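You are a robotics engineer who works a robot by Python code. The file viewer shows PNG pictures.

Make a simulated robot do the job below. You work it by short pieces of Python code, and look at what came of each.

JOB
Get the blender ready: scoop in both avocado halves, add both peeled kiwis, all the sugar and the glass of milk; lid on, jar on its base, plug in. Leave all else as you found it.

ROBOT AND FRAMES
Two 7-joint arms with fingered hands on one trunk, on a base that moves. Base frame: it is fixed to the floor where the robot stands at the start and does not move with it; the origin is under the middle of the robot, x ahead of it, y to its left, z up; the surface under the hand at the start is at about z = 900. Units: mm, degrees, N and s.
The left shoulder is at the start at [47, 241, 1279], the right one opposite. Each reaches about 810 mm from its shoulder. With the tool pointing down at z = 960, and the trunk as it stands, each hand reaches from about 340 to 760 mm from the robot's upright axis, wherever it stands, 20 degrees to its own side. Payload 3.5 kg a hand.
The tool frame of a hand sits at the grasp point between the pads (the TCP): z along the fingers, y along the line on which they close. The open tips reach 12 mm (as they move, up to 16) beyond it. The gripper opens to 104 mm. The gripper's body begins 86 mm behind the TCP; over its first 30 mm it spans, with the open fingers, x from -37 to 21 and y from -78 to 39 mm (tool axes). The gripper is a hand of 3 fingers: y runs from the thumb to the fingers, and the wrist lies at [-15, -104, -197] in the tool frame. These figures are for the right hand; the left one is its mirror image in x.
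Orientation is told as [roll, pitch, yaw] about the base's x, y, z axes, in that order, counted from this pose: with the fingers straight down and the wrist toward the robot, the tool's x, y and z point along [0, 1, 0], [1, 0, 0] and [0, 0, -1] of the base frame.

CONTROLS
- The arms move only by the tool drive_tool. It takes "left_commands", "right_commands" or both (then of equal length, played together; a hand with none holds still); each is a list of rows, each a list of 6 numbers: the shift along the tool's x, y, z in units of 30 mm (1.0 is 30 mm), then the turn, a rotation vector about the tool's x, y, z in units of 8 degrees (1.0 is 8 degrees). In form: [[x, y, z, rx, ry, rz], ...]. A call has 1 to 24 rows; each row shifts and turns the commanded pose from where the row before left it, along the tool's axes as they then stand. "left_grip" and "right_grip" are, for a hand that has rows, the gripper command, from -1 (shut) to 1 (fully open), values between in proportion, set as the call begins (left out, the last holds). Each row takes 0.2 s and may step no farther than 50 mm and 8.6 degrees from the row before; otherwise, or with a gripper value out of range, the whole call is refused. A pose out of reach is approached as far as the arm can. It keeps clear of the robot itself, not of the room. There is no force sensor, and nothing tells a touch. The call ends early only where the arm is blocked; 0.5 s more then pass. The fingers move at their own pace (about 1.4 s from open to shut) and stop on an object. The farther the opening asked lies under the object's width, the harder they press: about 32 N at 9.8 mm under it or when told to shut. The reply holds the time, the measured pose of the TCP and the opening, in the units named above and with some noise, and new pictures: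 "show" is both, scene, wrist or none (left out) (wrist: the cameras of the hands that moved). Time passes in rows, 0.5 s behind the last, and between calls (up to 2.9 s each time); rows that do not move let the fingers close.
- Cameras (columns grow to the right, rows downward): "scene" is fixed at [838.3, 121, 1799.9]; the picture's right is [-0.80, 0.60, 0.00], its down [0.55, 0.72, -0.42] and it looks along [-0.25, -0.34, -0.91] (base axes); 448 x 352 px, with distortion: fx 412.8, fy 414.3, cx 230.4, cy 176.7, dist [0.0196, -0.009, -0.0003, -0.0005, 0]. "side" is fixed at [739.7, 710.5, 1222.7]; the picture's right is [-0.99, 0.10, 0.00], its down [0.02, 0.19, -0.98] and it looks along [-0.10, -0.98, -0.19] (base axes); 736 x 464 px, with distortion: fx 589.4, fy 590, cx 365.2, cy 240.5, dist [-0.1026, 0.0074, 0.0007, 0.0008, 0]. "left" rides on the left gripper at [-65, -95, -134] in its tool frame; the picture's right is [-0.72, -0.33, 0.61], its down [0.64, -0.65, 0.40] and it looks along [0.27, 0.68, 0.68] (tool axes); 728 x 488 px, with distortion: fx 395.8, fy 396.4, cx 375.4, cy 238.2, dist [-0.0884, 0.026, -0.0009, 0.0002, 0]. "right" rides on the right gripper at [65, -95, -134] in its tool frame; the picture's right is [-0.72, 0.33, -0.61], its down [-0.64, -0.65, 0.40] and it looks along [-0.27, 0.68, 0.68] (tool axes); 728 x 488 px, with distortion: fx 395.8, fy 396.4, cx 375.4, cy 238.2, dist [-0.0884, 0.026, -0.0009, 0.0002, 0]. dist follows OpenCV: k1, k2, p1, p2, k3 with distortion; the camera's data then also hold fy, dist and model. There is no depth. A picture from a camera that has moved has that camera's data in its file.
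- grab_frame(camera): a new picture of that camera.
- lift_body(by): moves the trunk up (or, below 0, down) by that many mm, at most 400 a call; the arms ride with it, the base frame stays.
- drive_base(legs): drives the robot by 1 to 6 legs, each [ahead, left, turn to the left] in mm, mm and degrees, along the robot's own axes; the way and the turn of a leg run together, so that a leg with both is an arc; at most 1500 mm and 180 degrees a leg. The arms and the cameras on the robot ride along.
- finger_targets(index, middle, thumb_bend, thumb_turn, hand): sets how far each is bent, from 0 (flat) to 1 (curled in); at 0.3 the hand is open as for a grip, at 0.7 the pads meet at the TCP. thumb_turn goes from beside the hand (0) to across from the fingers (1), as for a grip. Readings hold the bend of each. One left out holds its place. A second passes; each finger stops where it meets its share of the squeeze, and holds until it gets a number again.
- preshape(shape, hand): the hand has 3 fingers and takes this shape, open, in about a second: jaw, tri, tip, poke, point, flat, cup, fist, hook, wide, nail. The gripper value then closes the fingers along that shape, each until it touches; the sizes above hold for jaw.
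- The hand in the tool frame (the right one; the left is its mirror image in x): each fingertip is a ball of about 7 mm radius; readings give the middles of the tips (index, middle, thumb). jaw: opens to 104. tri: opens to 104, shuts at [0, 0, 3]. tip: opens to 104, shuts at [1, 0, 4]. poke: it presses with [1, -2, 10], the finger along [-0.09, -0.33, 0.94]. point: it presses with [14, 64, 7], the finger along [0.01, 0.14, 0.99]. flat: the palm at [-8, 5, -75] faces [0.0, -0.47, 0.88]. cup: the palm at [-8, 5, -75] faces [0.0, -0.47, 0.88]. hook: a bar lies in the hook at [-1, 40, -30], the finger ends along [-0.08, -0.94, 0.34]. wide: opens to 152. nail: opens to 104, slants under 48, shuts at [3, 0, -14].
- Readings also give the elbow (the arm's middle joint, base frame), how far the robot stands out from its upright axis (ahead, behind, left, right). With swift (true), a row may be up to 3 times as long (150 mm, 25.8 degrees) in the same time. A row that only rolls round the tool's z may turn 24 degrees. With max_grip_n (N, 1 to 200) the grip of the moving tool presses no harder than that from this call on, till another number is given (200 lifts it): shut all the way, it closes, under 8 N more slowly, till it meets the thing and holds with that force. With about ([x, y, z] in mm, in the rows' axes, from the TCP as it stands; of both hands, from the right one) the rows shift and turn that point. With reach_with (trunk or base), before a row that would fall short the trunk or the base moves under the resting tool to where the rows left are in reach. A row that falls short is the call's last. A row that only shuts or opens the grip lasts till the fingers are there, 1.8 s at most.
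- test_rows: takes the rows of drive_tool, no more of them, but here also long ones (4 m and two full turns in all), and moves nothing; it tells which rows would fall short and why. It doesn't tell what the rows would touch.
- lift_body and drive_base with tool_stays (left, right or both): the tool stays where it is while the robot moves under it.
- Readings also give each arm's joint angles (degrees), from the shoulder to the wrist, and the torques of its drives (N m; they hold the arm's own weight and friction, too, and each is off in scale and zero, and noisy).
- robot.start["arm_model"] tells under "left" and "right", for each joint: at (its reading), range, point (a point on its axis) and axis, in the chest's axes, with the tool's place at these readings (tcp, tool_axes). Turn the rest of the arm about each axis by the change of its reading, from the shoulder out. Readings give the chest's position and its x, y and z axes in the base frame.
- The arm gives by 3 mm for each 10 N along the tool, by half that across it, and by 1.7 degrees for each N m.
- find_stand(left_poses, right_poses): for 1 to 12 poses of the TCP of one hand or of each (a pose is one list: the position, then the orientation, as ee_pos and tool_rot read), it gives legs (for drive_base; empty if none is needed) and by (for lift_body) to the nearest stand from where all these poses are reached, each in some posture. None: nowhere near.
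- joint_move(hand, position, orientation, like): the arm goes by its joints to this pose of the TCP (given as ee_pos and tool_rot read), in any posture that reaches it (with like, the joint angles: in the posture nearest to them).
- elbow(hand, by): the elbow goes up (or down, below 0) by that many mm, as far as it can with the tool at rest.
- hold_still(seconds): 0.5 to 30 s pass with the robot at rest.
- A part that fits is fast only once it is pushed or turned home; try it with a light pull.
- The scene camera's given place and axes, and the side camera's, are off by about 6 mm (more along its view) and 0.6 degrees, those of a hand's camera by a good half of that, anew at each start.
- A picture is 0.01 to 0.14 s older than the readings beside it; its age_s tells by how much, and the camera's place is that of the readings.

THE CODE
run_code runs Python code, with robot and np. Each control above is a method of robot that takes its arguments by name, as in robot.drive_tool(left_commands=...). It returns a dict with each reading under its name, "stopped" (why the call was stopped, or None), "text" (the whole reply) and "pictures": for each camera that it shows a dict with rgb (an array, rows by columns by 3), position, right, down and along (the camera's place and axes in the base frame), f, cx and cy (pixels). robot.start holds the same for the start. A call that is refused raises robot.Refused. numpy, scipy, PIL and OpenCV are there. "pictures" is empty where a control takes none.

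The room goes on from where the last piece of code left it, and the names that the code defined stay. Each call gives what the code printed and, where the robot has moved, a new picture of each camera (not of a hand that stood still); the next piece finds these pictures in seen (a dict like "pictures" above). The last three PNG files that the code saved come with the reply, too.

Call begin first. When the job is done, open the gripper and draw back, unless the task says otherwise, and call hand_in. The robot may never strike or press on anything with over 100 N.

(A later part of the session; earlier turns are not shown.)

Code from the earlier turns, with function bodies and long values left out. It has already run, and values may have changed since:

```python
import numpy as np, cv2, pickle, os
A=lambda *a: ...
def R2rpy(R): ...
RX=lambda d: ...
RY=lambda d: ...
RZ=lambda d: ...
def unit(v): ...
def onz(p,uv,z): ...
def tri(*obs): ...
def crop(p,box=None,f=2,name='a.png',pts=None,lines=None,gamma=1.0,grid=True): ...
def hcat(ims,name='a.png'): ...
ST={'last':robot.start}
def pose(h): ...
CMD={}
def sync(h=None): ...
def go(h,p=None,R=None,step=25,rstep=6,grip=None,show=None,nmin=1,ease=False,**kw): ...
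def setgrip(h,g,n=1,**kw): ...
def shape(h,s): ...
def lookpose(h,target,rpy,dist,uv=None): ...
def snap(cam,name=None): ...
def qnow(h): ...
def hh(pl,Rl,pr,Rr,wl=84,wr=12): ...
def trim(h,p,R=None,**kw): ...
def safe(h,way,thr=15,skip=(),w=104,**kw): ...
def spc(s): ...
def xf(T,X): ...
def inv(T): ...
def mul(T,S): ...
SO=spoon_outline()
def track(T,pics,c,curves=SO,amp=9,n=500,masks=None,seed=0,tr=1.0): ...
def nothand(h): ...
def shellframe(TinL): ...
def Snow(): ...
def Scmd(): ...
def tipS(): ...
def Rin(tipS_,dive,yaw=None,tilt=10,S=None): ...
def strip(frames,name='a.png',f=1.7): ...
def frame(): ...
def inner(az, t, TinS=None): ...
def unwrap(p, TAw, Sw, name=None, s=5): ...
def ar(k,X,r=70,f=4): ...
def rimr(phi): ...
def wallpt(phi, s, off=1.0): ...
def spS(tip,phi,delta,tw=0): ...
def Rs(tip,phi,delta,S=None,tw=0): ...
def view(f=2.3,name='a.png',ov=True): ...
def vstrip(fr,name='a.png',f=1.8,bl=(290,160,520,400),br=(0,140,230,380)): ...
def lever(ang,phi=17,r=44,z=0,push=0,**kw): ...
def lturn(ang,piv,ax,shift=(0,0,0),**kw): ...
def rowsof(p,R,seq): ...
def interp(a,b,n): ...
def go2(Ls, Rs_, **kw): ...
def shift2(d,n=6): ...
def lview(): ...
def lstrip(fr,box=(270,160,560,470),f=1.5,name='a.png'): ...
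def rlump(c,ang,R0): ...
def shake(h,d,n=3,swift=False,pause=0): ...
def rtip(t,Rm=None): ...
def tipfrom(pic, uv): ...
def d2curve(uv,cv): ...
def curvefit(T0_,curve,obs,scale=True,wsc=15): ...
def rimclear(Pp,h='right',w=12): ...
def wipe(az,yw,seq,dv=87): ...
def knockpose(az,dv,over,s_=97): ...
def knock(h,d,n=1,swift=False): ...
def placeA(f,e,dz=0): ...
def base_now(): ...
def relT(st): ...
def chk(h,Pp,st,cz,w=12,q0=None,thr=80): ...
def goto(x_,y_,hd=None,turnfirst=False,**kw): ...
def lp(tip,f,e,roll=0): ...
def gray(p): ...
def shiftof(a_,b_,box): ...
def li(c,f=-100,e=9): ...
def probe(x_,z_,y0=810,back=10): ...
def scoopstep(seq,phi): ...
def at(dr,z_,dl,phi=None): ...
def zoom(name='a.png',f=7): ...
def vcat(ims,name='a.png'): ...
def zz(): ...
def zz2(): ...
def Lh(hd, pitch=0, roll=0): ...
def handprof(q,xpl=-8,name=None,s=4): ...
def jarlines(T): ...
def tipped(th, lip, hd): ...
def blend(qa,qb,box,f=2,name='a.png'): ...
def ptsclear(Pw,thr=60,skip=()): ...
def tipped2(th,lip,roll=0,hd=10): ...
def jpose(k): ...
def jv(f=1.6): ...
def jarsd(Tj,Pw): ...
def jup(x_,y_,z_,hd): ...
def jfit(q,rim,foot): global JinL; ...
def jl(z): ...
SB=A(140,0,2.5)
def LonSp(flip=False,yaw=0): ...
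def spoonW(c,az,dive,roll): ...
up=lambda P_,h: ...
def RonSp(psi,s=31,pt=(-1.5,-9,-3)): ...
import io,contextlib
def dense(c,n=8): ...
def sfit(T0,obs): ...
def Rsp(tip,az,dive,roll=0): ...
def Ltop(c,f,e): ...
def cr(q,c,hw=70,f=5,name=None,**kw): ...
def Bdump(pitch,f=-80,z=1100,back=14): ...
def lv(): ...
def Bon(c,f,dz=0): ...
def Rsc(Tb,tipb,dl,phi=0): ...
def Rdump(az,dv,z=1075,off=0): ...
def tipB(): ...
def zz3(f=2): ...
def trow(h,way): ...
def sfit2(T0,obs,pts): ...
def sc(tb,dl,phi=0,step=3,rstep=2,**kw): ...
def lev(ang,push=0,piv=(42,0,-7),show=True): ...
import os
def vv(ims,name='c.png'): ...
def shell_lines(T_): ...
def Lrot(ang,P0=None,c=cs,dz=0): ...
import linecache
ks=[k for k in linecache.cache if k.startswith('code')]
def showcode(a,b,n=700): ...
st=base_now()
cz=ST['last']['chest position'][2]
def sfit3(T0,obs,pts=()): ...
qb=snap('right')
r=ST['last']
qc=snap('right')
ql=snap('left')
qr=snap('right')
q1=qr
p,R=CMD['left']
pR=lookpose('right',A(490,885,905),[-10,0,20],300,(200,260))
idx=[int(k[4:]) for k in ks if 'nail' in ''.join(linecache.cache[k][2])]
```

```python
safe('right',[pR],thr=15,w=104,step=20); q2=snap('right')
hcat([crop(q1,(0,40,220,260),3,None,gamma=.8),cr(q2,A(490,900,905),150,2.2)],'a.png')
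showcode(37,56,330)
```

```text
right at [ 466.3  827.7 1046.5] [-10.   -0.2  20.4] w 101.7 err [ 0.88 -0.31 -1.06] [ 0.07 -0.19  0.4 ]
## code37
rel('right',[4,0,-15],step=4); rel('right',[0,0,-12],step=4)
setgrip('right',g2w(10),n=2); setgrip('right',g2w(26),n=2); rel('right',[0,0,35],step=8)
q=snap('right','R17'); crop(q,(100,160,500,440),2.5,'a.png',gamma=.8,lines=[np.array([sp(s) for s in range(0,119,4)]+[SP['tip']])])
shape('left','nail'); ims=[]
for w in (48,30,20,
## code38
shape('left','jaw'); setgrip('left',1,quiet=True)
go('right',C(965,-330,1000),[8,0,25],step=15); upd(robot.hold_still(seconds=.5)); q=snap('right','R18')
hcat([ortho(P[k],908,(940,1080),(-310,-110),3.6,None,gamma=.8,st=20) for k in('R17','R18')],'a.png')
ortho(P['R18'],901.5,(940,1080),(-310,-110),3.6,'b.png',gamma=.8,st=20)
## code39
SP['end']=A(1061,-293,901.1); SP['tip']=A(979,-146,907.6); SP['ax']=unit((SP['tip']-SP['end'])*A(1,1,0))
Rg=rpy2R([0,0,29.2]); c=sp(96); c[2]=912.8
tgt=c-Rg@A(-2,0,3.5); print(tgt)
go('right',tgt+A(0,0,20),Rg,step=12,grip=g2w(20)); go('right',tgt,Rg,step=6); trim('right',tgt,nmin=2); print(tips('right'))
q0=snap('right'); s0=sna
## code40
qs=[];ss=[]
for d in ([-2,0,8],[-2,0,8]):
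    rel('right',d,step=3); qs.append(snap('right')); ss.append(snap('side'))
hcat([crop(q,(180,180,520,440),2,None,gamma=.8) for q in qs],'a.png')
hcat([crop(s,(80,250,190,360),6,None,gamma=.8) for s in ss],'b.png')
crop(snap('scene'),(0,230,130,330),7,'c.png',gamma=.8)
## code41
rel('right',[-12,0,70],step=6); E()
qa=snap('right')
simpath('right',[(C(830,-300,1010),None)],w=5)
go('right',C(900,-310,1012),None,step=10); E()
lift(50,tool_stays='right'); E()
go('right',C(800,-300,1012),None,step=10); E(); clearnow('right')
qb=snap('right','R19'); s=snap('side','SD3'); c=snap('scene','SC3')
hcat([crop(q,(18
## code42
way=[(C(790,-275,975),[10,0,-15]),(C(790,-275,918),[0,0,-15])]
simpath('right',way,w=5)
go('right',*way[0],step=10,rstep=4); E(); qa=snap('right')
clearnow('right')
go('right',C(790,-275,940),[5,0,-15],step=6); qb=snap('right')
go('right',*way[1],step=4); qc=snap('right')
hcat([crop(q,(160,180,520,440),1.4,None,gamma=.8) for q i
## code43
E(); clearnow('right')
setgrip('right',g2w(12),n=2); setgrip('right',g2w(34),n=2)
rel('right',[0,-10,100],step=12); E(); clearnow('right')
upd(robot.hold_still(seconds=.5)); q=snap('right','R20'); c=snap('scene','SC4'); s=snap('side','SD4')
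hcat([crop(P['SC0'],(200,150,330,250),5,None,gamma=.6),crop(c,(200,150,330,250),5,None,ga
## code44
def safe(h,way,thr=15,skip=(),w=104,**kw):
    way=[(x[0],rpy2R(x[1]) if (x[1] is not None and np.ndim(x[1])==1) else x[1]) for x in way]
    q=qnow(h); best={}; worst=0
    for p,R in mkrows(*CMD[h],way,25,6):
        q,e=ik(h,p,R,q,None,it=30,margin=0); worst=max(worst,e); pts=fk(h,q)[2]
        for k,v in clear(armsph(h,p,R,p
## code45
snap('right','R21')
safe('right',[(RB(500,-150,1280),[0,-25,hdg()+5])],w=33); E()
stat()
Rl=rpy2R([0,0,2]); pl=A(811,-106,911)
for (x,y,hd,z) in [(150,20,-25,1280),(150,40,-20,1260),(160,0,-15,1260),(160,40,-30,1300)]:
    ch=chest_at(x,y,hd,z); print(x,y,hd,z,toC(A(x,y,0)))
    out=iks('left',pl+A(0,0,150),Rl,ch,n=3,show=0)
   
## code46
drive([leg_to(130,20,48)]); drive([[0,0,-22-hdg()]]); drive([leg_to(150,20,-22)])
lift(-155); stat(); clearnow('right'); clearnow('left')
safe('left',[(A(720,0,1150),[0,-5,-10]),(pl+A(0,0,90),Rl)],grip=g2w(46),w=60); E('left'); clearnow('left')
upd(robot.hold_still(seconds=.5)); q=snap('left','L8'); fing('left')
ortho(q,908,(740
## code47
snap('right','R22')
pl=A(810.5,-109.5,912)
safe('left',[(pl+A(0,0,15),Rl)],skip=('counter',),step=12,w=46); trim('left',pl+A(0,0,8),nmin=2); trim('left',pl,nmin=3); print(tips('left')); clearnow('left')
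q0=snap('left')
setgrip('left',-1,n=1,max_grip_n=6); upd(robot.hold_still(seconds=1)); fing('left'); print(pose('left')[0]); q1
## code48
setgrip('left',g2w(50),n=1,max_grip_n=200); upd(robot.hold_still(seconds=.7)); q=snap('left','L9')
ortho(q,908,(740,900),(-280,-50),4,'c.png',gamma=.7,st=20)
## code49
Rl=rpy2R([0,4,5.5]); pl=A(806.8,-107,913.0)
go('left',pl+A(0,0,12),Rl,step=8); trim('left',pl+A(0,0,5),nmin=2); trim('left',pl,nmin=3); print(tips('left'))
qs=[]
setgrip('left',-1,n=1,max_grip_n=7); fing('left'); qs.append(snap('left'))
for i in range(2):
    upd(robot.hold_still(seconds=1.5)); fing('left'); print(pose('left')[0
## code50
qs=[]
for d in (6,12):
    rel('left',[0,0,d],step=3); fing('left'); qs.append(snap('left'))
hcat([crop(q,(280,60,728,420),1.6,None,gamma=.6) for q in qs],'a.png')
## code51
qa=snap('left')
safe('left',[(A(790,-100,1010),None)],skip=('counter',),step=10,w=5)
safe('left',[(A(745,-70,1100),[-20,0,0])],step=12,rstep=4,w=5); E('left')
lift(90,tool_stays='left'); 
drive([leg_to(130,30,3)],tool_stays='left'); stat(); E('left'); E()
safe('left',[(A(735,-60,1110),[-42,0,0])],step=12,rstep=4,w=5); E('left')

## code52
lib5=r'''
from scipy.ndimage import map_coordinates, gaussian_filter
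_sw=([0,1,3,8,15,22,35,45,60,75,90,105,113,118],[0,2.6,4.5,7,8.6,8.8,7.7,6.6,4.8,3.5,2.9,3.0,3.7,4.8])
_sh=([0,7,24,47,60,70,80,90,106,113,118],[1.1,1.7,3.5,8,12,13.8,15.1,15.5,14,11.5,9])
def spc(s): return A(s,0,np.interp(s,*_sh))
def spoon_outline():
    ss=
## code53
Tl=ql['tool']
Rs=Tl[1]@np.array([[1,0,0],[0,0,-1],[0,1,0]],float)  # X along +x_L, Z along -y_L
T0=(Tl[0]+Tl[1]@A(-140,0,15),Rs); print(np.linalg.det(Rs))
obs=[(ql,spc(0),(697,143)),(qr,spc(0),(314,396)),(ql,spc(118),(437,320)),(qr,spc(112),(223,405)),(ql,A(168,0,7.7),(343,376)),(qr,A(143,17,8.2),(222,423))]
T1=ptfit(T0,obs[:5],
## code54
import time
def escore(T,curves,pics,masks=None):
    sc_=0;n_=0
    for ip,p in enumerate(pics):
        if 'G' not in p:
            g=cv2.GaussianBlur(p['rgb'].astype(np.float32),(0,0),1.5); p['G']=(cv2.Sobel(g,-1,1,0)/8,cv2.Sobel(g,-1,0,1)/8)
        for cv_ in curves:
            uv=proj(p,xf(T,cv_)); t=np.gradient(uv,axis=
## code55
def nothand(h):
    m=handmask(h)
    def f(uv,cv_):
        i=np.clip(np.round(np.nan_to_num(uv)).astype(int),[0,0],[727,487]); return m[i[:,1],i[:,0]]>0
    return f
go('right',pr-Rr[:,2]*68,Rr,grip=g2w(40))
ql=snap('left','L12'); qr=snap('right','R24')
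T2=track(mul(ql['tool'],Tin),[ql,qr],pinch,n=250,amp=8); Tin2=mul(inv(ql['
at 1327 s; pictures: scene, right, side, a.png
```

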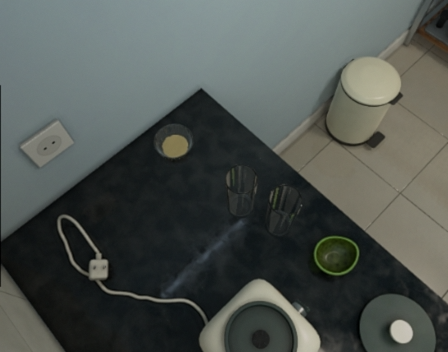

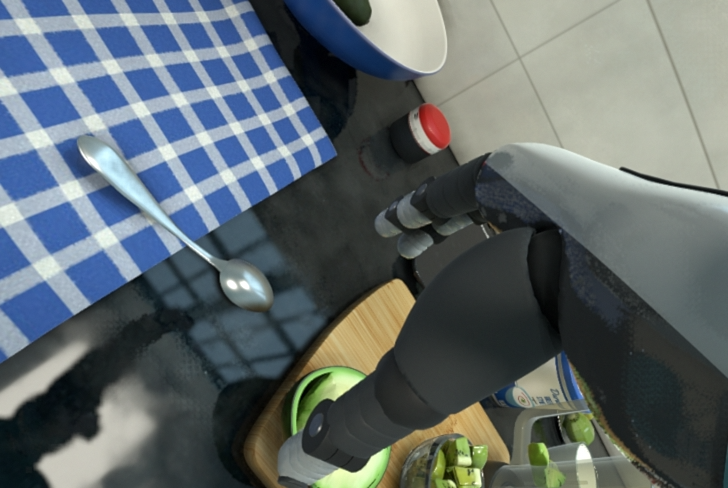

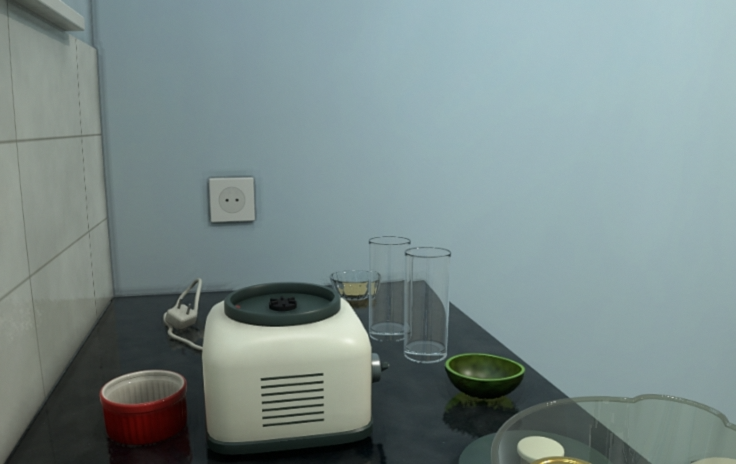

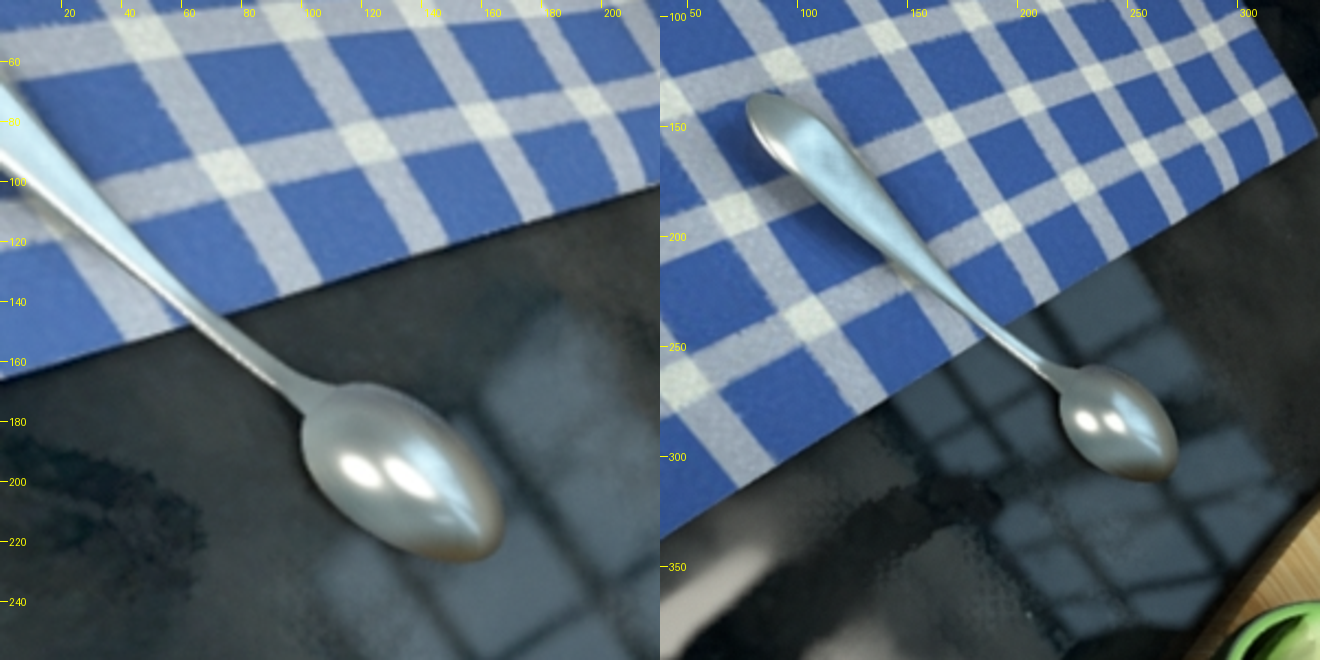

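```python
tip,r1=tri((q1,(163,222)),(q2,(268,309))); nk,r2=tri((q1,(103,171)),(q2,(221,264))); print(tip.round(1),r1,nk.round(1),r2)
a_=unit(A(tip[0]-nk[0],tip[1]-nk[1],0)); az=np.degrees(np.arctan2(a_[1],a_[0])); print(az)
R0_=RZ(az)@RY(7)@RX(180); T0=(A(tip[0],tip[1],901)-R0_@A(168,0,7.7),R0_)
with contextlib.redirect_stdout(io.StringIO()):
    TS=track(T0,[q1,q2],spc(140),amp=5,n=300,tr=2,masks=[nothand('right'),nothand('right')])
for s in (0,20,45,85,118): print(s,xf(TS,spc(s))[0].round(1))
print(xf(TS,A(168,0,7.7)).round(1),TS[1].round(2))
ln=[xf(TS,c) for c in SO]
hcat([crop(q1,(0,40,220,260),3,None,gamma=.8,lines=ln),cr(q2,A(490,900,905),150,2.2,lines=ln)],'a.png')
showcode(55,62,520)
```

```text
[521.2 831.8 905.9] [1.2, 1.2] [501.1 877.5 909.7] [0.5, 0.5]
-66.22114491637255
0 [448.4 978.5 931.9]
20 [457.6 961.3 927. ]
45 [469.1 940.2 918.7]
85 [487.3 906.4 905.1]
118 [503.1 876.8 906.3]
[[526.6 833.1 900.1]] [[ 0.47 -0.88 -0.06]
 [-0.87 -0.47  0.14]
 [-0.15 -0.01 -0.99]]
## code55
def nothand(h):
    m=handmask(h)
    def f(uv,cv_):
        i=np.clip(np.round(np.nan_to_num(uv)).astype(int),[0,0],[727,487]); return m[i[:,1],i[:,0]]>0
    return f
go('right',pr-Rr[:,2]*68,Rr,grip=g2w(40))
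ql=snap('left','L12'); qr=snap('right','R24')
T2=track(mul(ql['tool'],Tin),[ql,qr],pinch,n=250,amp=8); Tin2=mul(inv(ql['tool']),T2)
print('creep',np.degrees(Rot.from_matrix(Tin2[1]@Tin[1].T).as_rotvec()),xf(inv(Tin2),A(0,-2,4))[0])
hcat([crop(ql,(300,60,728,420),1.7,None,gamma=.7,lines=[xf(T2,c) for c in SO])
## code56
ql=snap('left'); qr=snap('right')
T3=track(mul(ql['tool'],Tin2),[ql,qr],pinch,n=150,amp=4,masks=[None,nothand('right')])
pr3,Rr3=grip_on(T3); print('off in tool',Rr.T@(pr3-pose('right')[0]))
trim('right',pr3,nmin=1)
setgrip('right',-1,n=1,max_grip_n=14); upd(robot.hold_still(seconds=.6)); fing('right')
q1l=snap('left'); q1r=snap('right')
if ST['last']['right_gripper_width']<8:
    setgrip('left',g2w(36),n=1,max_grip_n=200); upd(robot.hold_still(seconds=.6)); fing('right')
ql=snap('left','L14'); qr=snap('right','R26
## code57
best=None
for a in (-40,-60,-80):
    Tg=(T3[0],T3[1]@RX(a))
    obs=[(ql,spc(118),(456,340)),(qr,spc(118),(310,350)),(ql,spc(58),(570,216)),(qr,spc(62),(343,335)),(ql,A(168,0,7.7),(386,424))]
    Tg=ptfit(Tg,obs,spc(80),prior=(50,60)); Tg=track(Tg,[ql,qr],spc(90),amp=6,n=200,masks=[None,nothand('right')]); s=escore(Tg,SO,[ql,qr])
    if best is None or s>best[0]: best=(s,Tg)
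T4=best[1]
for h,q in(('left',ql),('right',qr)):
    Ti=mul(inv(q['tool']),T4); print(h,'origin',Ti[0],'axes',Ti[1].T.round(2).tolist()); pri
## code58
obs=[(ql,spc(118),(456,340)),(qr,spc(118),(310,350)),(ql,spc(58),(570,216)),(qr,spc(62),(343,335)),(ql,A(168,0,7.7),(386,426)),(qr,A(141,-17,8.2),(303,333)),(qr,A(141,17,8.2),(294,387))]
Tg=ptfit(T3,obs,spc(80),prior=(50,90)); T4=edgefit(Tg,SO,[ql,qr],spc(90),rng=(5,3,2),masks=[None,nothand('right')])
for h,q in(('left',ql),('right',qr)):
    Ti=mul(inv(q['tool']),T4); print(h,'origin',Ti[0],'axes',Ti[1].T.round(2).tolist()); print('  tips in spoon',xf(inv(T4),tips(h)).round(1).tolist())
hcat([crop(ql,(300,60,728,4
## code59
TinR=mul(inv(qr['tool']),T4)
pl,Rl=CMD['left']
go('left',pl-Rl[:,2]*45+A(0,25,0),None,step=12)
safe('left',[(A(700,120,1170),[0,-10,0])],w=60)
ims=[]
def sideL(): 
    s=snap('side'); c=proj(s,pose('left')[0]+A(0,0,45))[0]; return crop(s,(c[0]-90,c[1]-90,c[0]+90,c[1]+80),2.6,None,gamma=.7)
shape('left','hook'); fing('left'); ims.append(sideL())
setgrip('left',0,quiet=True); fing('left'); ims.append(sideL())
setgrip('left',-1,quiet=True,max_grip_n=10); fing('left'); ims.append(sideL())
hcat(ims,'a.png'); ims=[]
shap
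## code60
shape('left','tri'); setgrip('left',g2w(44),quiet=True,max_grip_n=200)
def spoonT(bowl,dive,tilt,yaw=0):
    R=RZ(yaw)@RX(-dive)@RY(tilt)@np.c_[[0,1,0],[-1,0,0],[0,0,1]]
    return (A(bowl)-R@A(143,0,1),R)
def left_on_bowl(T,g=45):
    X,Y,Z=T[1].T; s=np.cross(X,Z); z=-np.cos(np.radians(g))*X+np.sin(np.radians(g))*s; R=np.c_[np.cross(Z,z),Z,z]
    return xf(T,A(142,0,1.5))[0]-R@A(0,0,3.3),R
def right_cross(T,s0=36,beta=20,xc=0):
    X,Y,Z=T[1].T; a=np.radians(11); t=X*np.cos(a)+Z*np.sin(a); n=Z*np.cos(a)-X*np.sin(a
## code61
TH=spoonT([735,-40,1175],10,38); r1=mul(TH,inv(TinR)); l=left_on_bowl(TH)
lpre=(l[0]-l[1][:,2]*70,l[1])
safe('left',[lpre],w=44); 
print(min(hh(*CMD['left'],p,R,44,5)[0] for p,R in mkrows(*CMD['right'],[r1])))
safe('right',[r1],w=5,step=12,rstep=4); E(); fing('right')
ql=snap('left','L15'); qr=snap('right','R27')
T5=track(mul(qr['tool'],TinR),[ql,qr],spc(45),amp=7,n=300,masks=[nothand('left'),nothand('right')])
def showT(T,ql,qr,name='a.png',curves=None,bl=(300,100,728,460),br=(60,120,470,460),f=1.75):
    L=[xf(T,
at 1327 s; pictures: a.png
```

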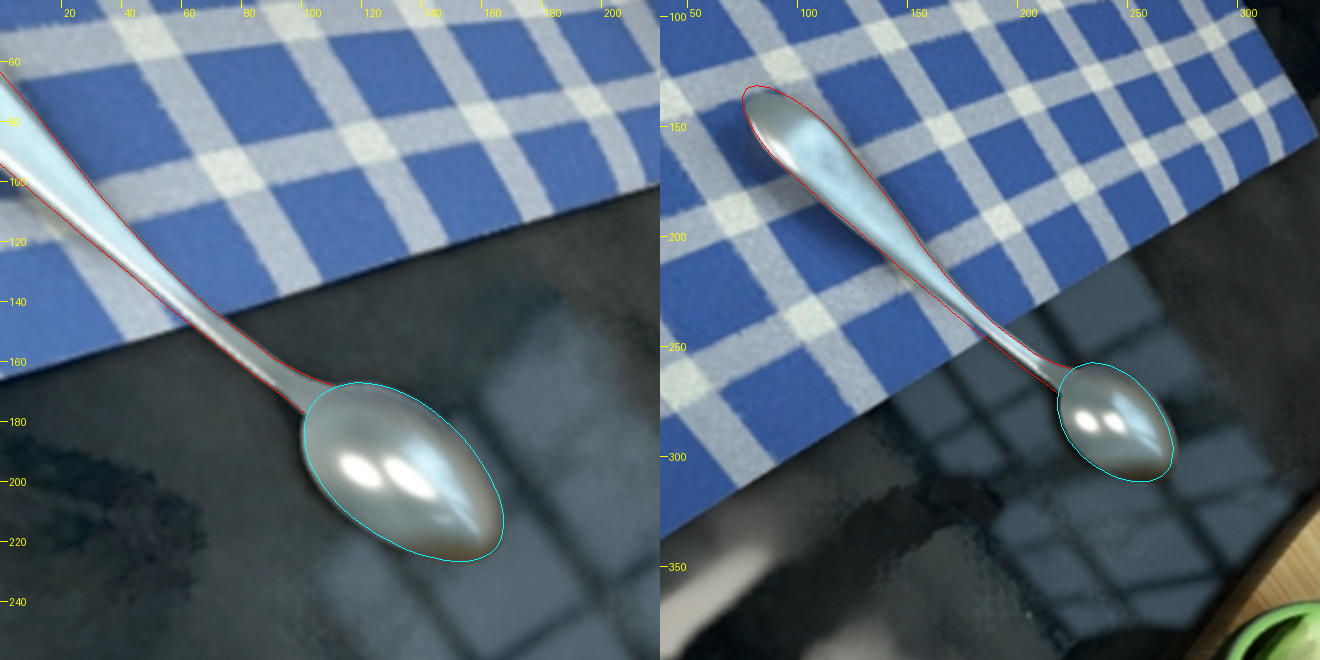

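```python
def Redge(s=28,pt=(-2.5,0,0.5)):
    t=unit(spc(s+9)-spc(s-9)); nn=A(-t[2],0,t[0]); x_=-t; z_=nn; R=np.c_[x_,np.cross(z_,x_),z_]
    return (spc(s)-R@A(pt),R)
RE=Redge(); G=mul(TS,RE); print(G[0].round(1),np.round(R2rpy(G[1]),1))
st2=(0,850,0)
print(chk('right',G,st2,1300,w=40,q0=qnow('right')))
for yaw in (0,-30,-50,30,50):
    print(yaw,hh(*LonSp(False,yaw),*RE,40,17))
for yaw in (0,-30,30):
  for azn in (50,70,90):
    for dv in (90,70):
        # spoon hanging, normal toward azn
        Rw=RZ(azn)@RY(dv); Tw=(A(540,900,1040)-Rw@SB,Rw)
        a=chk('left',mul(Tw,LonSp(False,yaw)),st2,1300,w=40,q0=qnow('left')); b=chk('right',mul(Tw,RE),st2,1300,w=17,q0=qnow('right'))
        print(yaw,azn,dv,a,b)
```

```text
[460.2 956.5 925.8] [18.4 -0.7 28.2]
([64, 11, -87, 86, 39, -48, 63], 0.0, {'counter': (8, 'hand8')})
0 (21, 'hand12', 'hand1')
-30 (59, 'hand12', 'hand0')
-50 (73, 'hand11', 'hand4')
30 (4, 'hand12', 'hand2')
50 (-11, 'hand0', 'hand12')
0 50 90 ([23, 21, -56, 102, 121, 54, -6], 0.1, {'counter': (79, 'hand0')}) ([28, 7, -53, 103, -55, -46, 164], 0.0, {})
0 50 70 ([23, 21, -58, 95, 100, 52, -3], 0.1, {'counter': (44, 'hand0')}) ([2, -21, -19, 95, 3, 16, 83], 0.0, {})
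0 70 90 ([24, 7, -58, 93, 112, 76, -7], 0.0, {}) ([24, 9, -38, 102, -14, -18, 128], 0.0, {})
0 70 70 ([24, 9, -60, 87, 99, 74, -12], 0.0, {'counter': (45, 'hand0')}) ([14, 0, -27, 93, -3, 11, 117], 0.0, {'avoB': (64, 'hand0')})
0 90 90 ([28, -8, -57, 74, 106, 94, -4], 0.1, {'counter': (79, 'hand0')}) ([47, 26, -61, 92, 58, 3, 87], 0.0, {})
0 90 70 ([29, -6, -60, 69, 97, 93, -14], 0.0, {'counter': (44, 'hand0'), 'avoB': (73, 'hand1')}) ([54, 28, -80, 82, 65, 38, 100], 0.1, {'kbowl': (57, 'hand0'), 'avoB': (40, 'hand0')})
-30 50 90 ([25, 11, -59, 72, 78, 63, 51], 0.0, {'counter': (-19, 'hand0')}) ([28, 7, -53, 103, -55, -46, 164], 0.0, {})
-30 50 70 ([30, 11, -63, 60, 63, 69, 54], 0.0, {'counter': (-48, 'hand0')}) ([2, -21, -19, 95, 3, 16, 83], 0.0, {})
-30 70 90 ([27, -2, -58, 60, 81, 80, 40], 0.0, {'counter': (-19, 'hand0')}) ([24, 9, -38, 102, -14, -18, 128], 0.0, {})
-30 70 70 ([29, 2, -61, 54, 70, 81, 37], 0.1, {'counter': (-48, 'hand0')}) ([14, 0, -27, 93, -3, 11, 117], 0.0, {'avoB': (64, 'hand0')})
-30 90 90 ([35, -19, -54, 30, 84, 99, 43], 0.2, {'counter': (-19, 'hand0'), 'avoB': (35, 'hand1')}) ([47, 26, -61, 92, 58, 3, 87], 0.0, {})
-30 90 70 ([34, -13, -58, 32, 75, 97, 31], 0.0, {'counter': (-48, 'hand0'), 'avoB': (61, 'hand1')}) ([54, 28, -80, 82, 65, 38, 100], 0.1, {'kbowl': (57, 'hand0'), 'avoB': (40, 'hand0')})
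30 50 90 ([35, 21, -58, 113, 160, 78, -46], 0.0, {}) ([28, 7, -53, 103, -55, -46, 164], 0.0, {})
30 50 70 ([33, 20, -63, 108, 139, 76, -50], 0.0, {}) ([2, -21, -19, 95, 3, 16, 83], 0.0, {})
30 70 90 ([37, 8, -61, 103, 147, 98, -38], 0.0, {}) ([24, 9, -38, 102, -14, -18, 128], 0.0, {})
30 70 70 ([34, 5, -63, 96, 128, 95, -48], 0.0, {}) ([14, 0, -27, 93, -3, 11, 117], 0.0, {'avoB': (64, 'hand0')})
30 90 90 ([38, -7, -57, 86, 135, 110, -32], 0.0, {}) ([47, 26, -61, 92, 58, 3, 87], 0.0, {})
30 90 70 ([38, -10, -61, 75, 122, 109, -42], 0.1, {}) ([54, 28, -80, 82, 65, 38, 100], 0.1, {'kbowl': (57, 'hand0'), 'avoB': (40, 'hand0')})
at 1327 s; pictures: none, as the robot has not moved
```

```python
p,R=CMD['right']; safe('right',[(A(480,720,1130),R)],thr=15,w=104,step=20)
p,R=CMD['left']; safe('left',[(A(500,960,1200),R)],thr=15,w=20,step=20)
goto(0,850,0); sync('left'); sync('right'); st=base_now(); cz=ST['last']['chest position'][2]
setgrip('right',40/52-1,1,max_grip_n=8)
pre=(G[0]-G[1][:,2]*70,G[1])
print(hh(*pose('left'),*pre),trow('right',[pre,G]))
safe('right',[pre],thr=10,w=40,step=20); q3=snap('right')
ln=[xf(TS,c) for c in SO]; crop(q3,(60,150,560,488),2.5,'a.png',gamma=.8,lines=ln)
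```

```text
right at [ 480.1  721.7 1129.3] [-9.9 -0.3 20.4] w 101.7 err [ 0.1  1.7 -0.7] [ 0.2  -0.25  0.4 ]
left at [ 497.1  959.7 1201.7] [-59.2 -39.4  14.8] w 19.8 err [-2.9 -0.3  1.7] [-0.08  0.19  0.32]
base [1.3, 851.0, -0.1]
right at [ 491.   947.  1130.3] [-9.9 -0.3 30.4] w 38.5 err [-0.2  0.5  0.1] [0. 0. 0.]
(238, 'hand11', 'hand12') every row is in reach
right fingertips at the last pose, as now bent (base frame): [[480.0, 977.0, 925.0], [488.0, 963.0, 919.0], [436.0, 945.0, 921.0]]
right at [471.  936.5 992.8] [18.2 -0.6 28.2] w 41.4 err [ 1.06 -0.16  0.54] [-0.18  0.    0.04]
at 1336 s; pictures: scene, right, left, side, a.png
```

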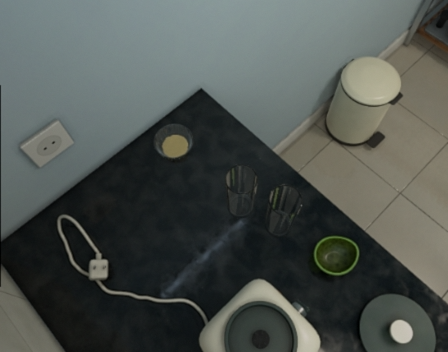

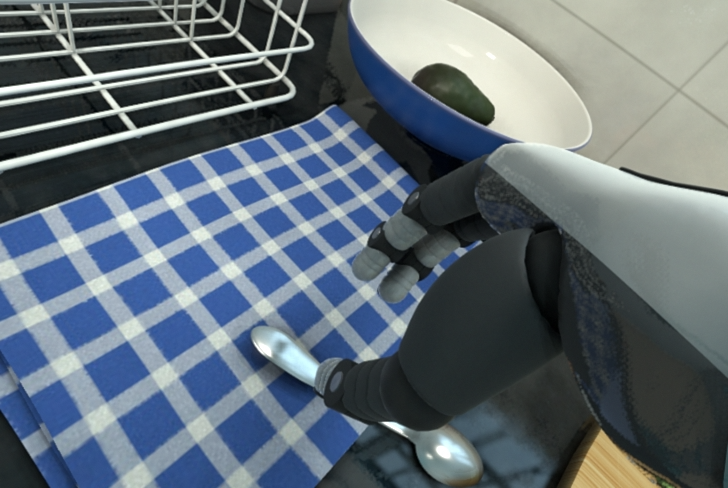

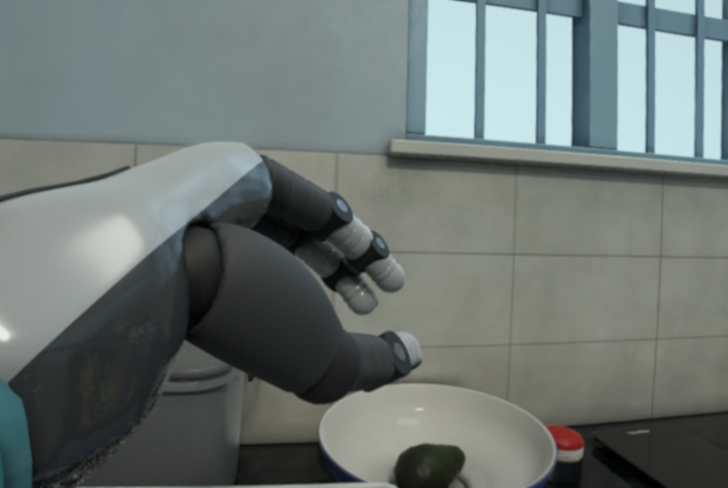

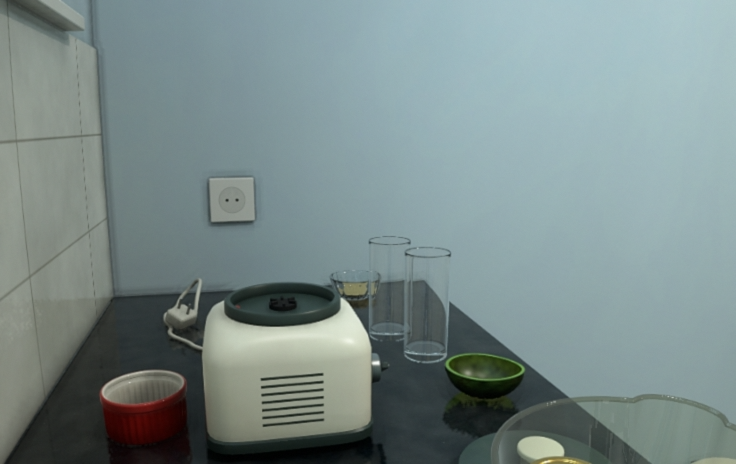

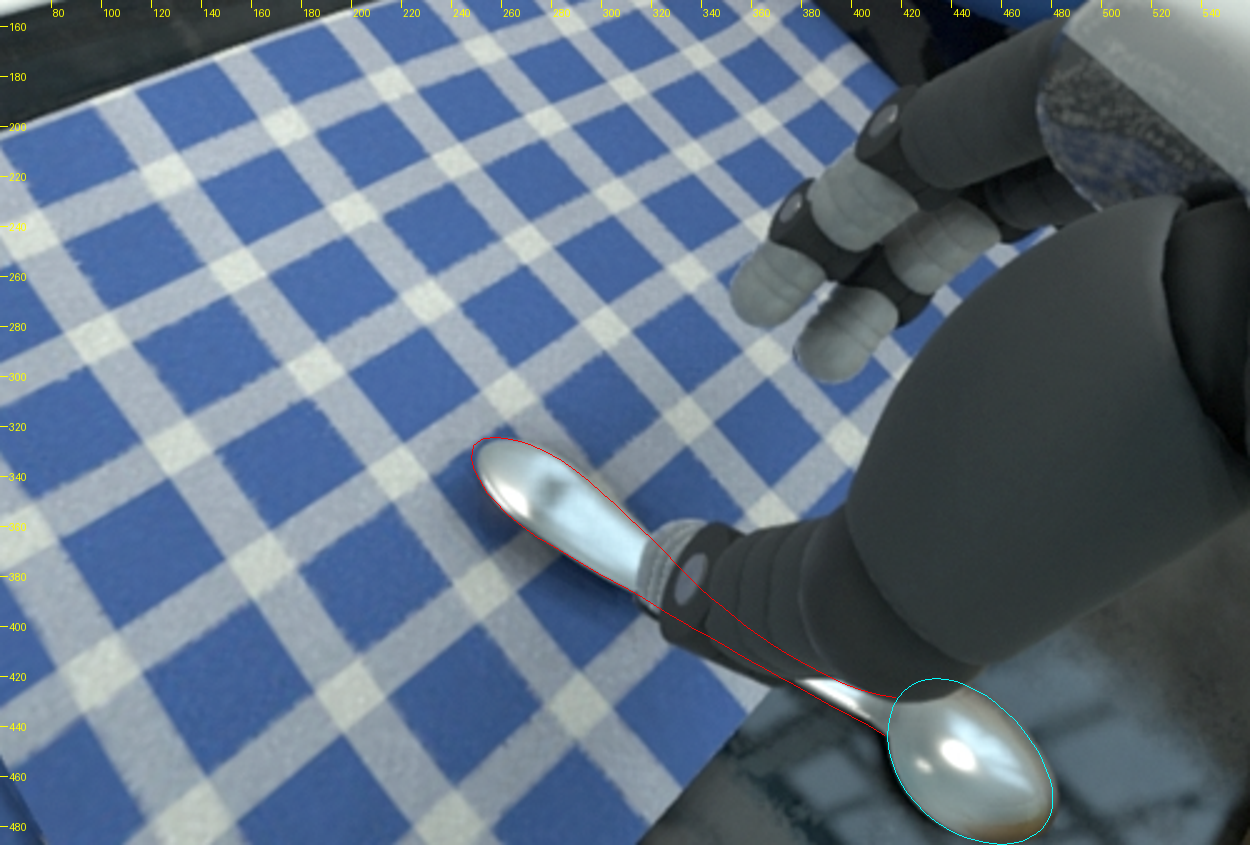

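```python
with contextlib.redirect_stdout(io.StringIO()):
    TS2=track(TS,[q1,q2,q3],spc(140),amp=2,n=200,tr=0.8,masks=[nothand('right')]*3)
print(xf(TS2,spc(28)).round(1),xf(TS,spc(28)).round(1))
G=mul(TS2,RE)
go('right',G[0]-G[1][:,2]*25,G[1],step=10); trim('right',G[0]-G[1][:,2]*25); o_=CMD['right'][0]-(G[0]-G[1][:,2]*25)
go('right',G[0]+o_,G[1],step=5); print(xf(mul(inv(pose('right')),TS2),spc(28)).round(1))
setgrip('right',26/52-1,1)
q4=snap('right'); ln=[xf(TS2,c) for c in SO]; crop(q4,(220,200,480,420),4,'a.png',gamma=.8,lines=ln,pts=xf(q4['tool'],A(ST['last']['right_fingertips'])))
```

```text
[[461.5 954.5 924.1]] [[461.3 954.5 924.6]]
right at [464.3 950.  948.9] [18.1 -0.6 28.2] w 41.4 err [ 0.37  0.55 -0.25] [-0.05 -0.06  0.06]
right at [464.3 949.8 949.1] [18.2 -0.6 28.2] w 41.4 err [ 0.75  0.9  -0.29] [ 0.04 -0.02  0.06]
right at [461.2 955.7 926.1] [18.1 -0.6 28.2] w 41.4 err [ 1.12 -0.18  0.46] [-0.05 -0.06  0.06]
[[-1.8 -0.3  1.5]]
right at [461.1 955.8 926.4] [18.1 -0.6 28.2] w 25.3 err [ 1.02 -0.08  0.76] [-0.05 -0.06  0.06]
at 1340 s; pictures: scene, right, side, a.png
```

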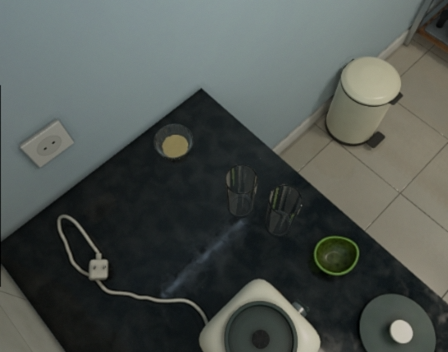

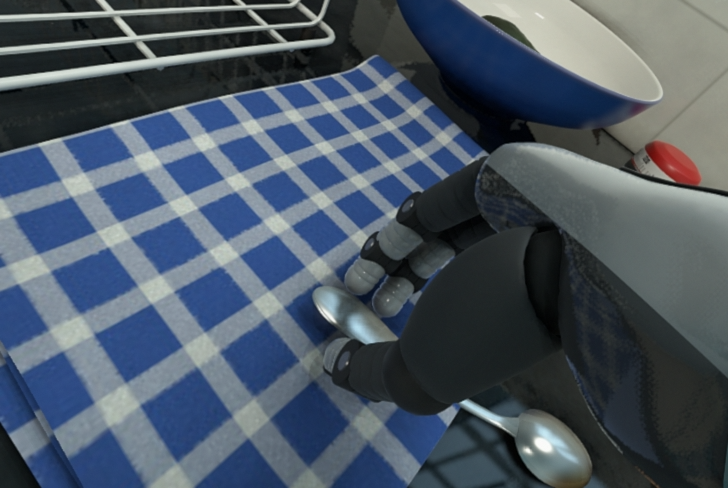

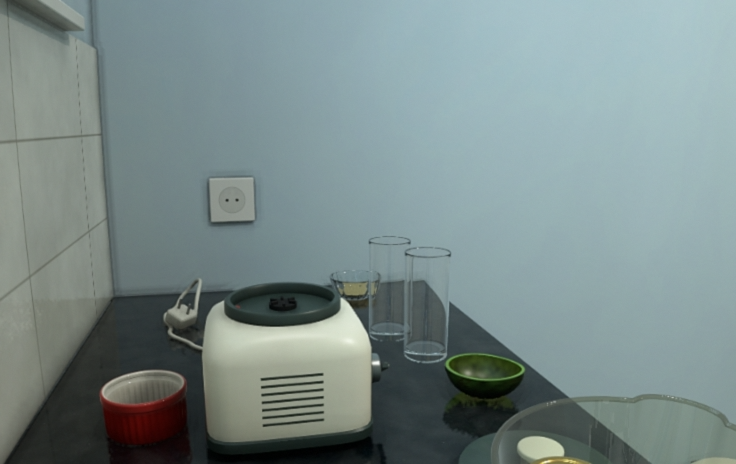

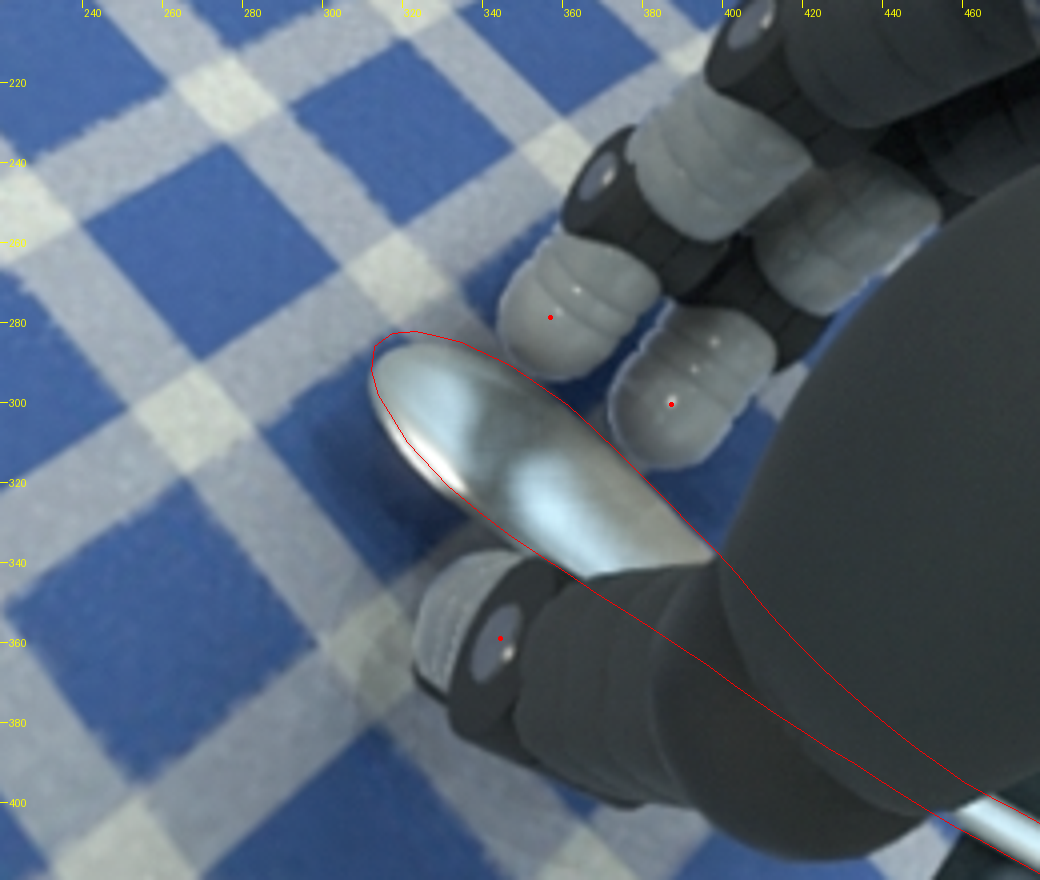

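```python
p,R=CMD['right']; go('right',p+R@A(0,-0.5,2),R,step=2)
setgrip('right',-1,3,max_grip_n=8); r=ST['last']; print(r['right_gripper_width'],r['right_fingertips']); qa=snap('right')
p,R=CMD['right']; go('right',p+A(0,0,12),R,step=3); r=ST['last']; print(r['right_gripper_width'],r['right_fingertips']); qb=snap('right')
hcat([crop(qa,(260,230,640,488),2.2,None,gamma=.8),crop(qb,(260,230,640,488),2.2,None,gamma=.8)],'a.png')
```

```text
right at [461.5 956.6 923.4] [18.1 -0.6 28.2] w 26.2 err [ 2.14  0.4  -0.34] [-0.05 -0.06  0.06]
right at [461.5 956.7 923.6] [18.1 -0.6 28.2] w 7.0 err [ 2.14  0.5  -0.14] [-0.05 -0.06  0.06]
7.0 [[8.3, 5.2, 2.7], [-9.8, 6.1, 2.7], [1.6, -3.5, 0.2]]
right at [460.4 957.  935.9] [18.2 -0.6 28.2] w 0.0 err [1.04 0.8  0.16] [ 0.04 -0.02  0.06]
0.0 [[8.7, -0.3, 2.5], [-9.2, 3.5, 2.2], [1.3, -2.5, 2.4]]
at 1344 s; pictures: scene, right, side, a.png
```

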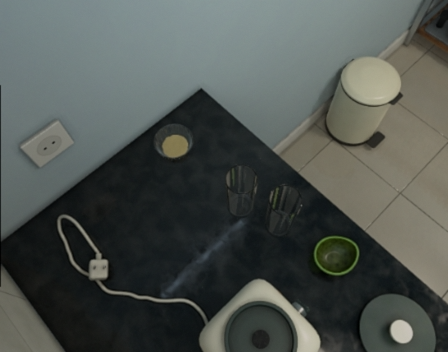

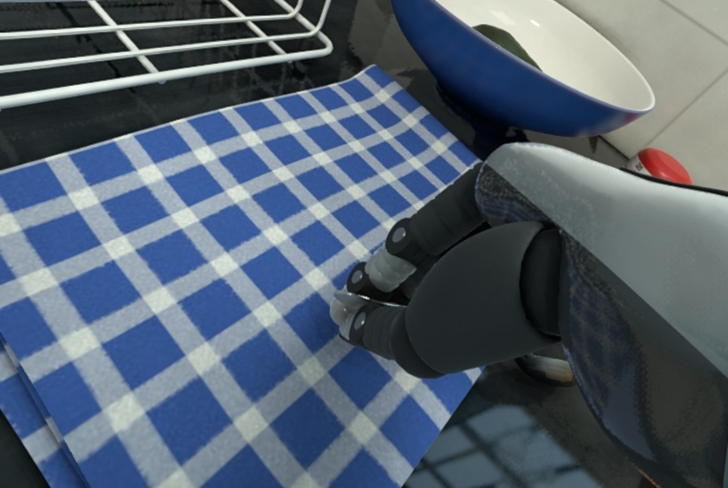

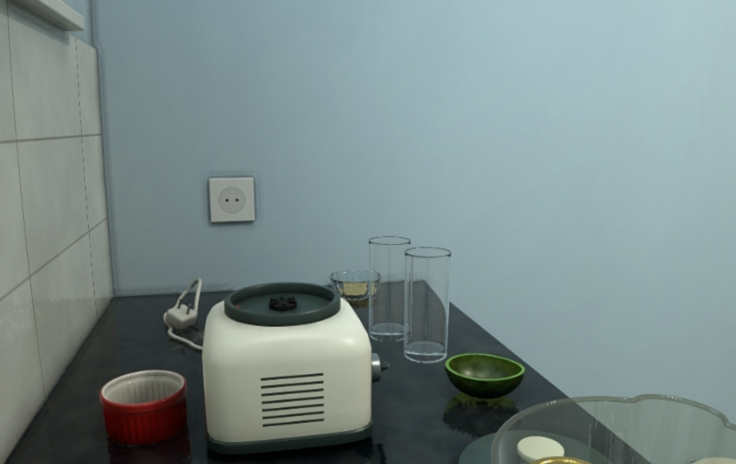

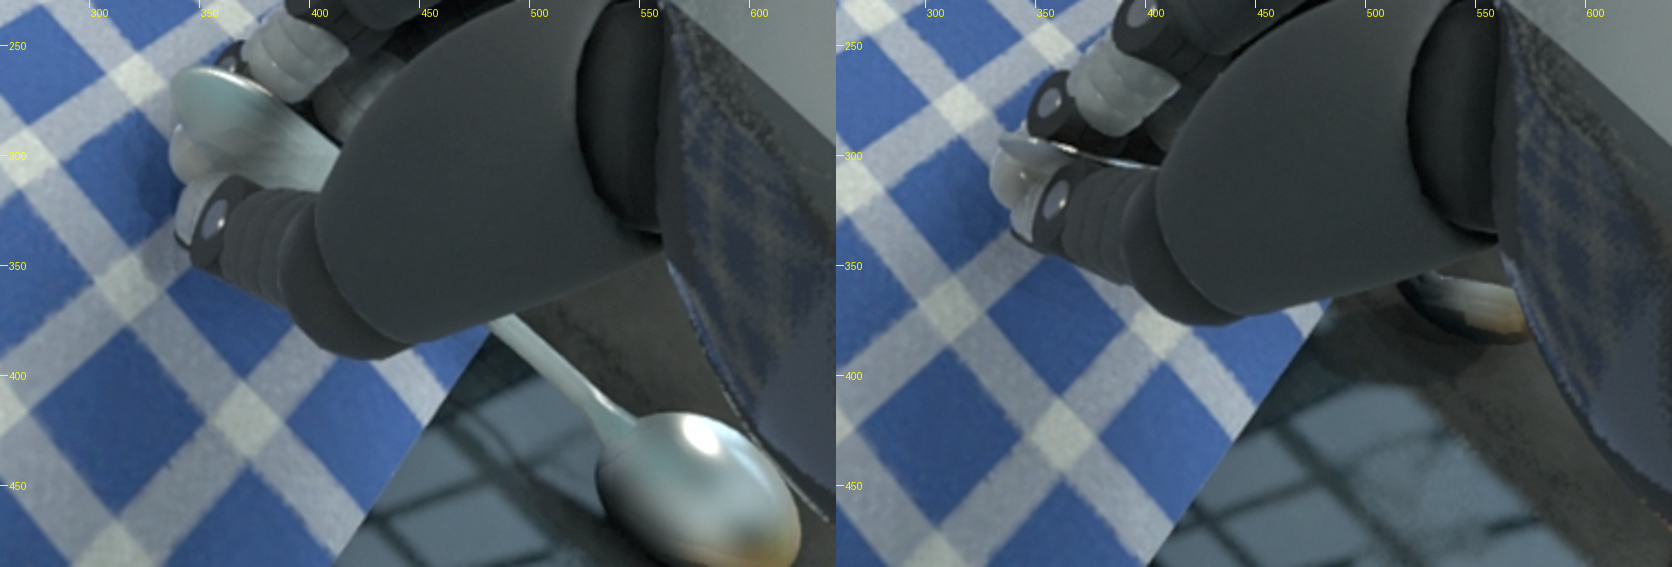

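```python
p,R=CMD['right']; go('right',p-A(0,0,13),R,step=3)
for w in (10,20,32,44): setgrip('right',w/52-1,1)
p,R=CMD['right']; go('right',p-R[:,2]*65,R,step=10); q3=snap('right')
safe('right',[lookpose('right',A(490,900,905),[-10,0,20],260,(200,260))],thr=10,w=44,step=20); q4=snap('right')
hcat([crop(q3,(160,230,560,488),2.2,None,gamma=.8),crop(q4,(20,100,400,400),1.9,None,gamma=.8)],'a.png')
```

```text
right at [460.8 956.3 924.4] [18.1 -0.6 28.2] w 0.0 err [1.44 0.1  1.66] [-0.05 -0.06  0.06]
right at [460.9 956.4 924.8] [18.1 -0.6 28.2] w 9.4 err [1.54 0.2  2.06] [-0.05 -0.06  0.06]
right at [460.8 956.5 924.9] [18.1 -0.6 28.2] w 19.8 err [1.44 0.3  2.16] [-0.05 -0.06  0.06]
right at [460.8 956.5 924.8] [18.1 -0.6 28.2] w 30.7 err [1.44 0.3  2.06] [-0.05 -0.06  0.06]
right at [460.8 956.5 924.9] [18.1 -0.6 28.2] w 41.7 err [1.44 0.3  2.16] [-0.05 -0.06  0.06]
right at [470.  938.  985.4] [18.2 -0.7 28.2] w 41.7 err [ 1.62 -0.04  0.91] [ 0.09 -0.11  0.06]
right at [ 485.2  844.8 1012.9] [-9.9 -0.1 20.1] w 41.7 err [0.62 0.8  0.44] [ 0.13 -0.06  0.1 ]
at 1353 s; pictures: scene, right, side, a.png
```

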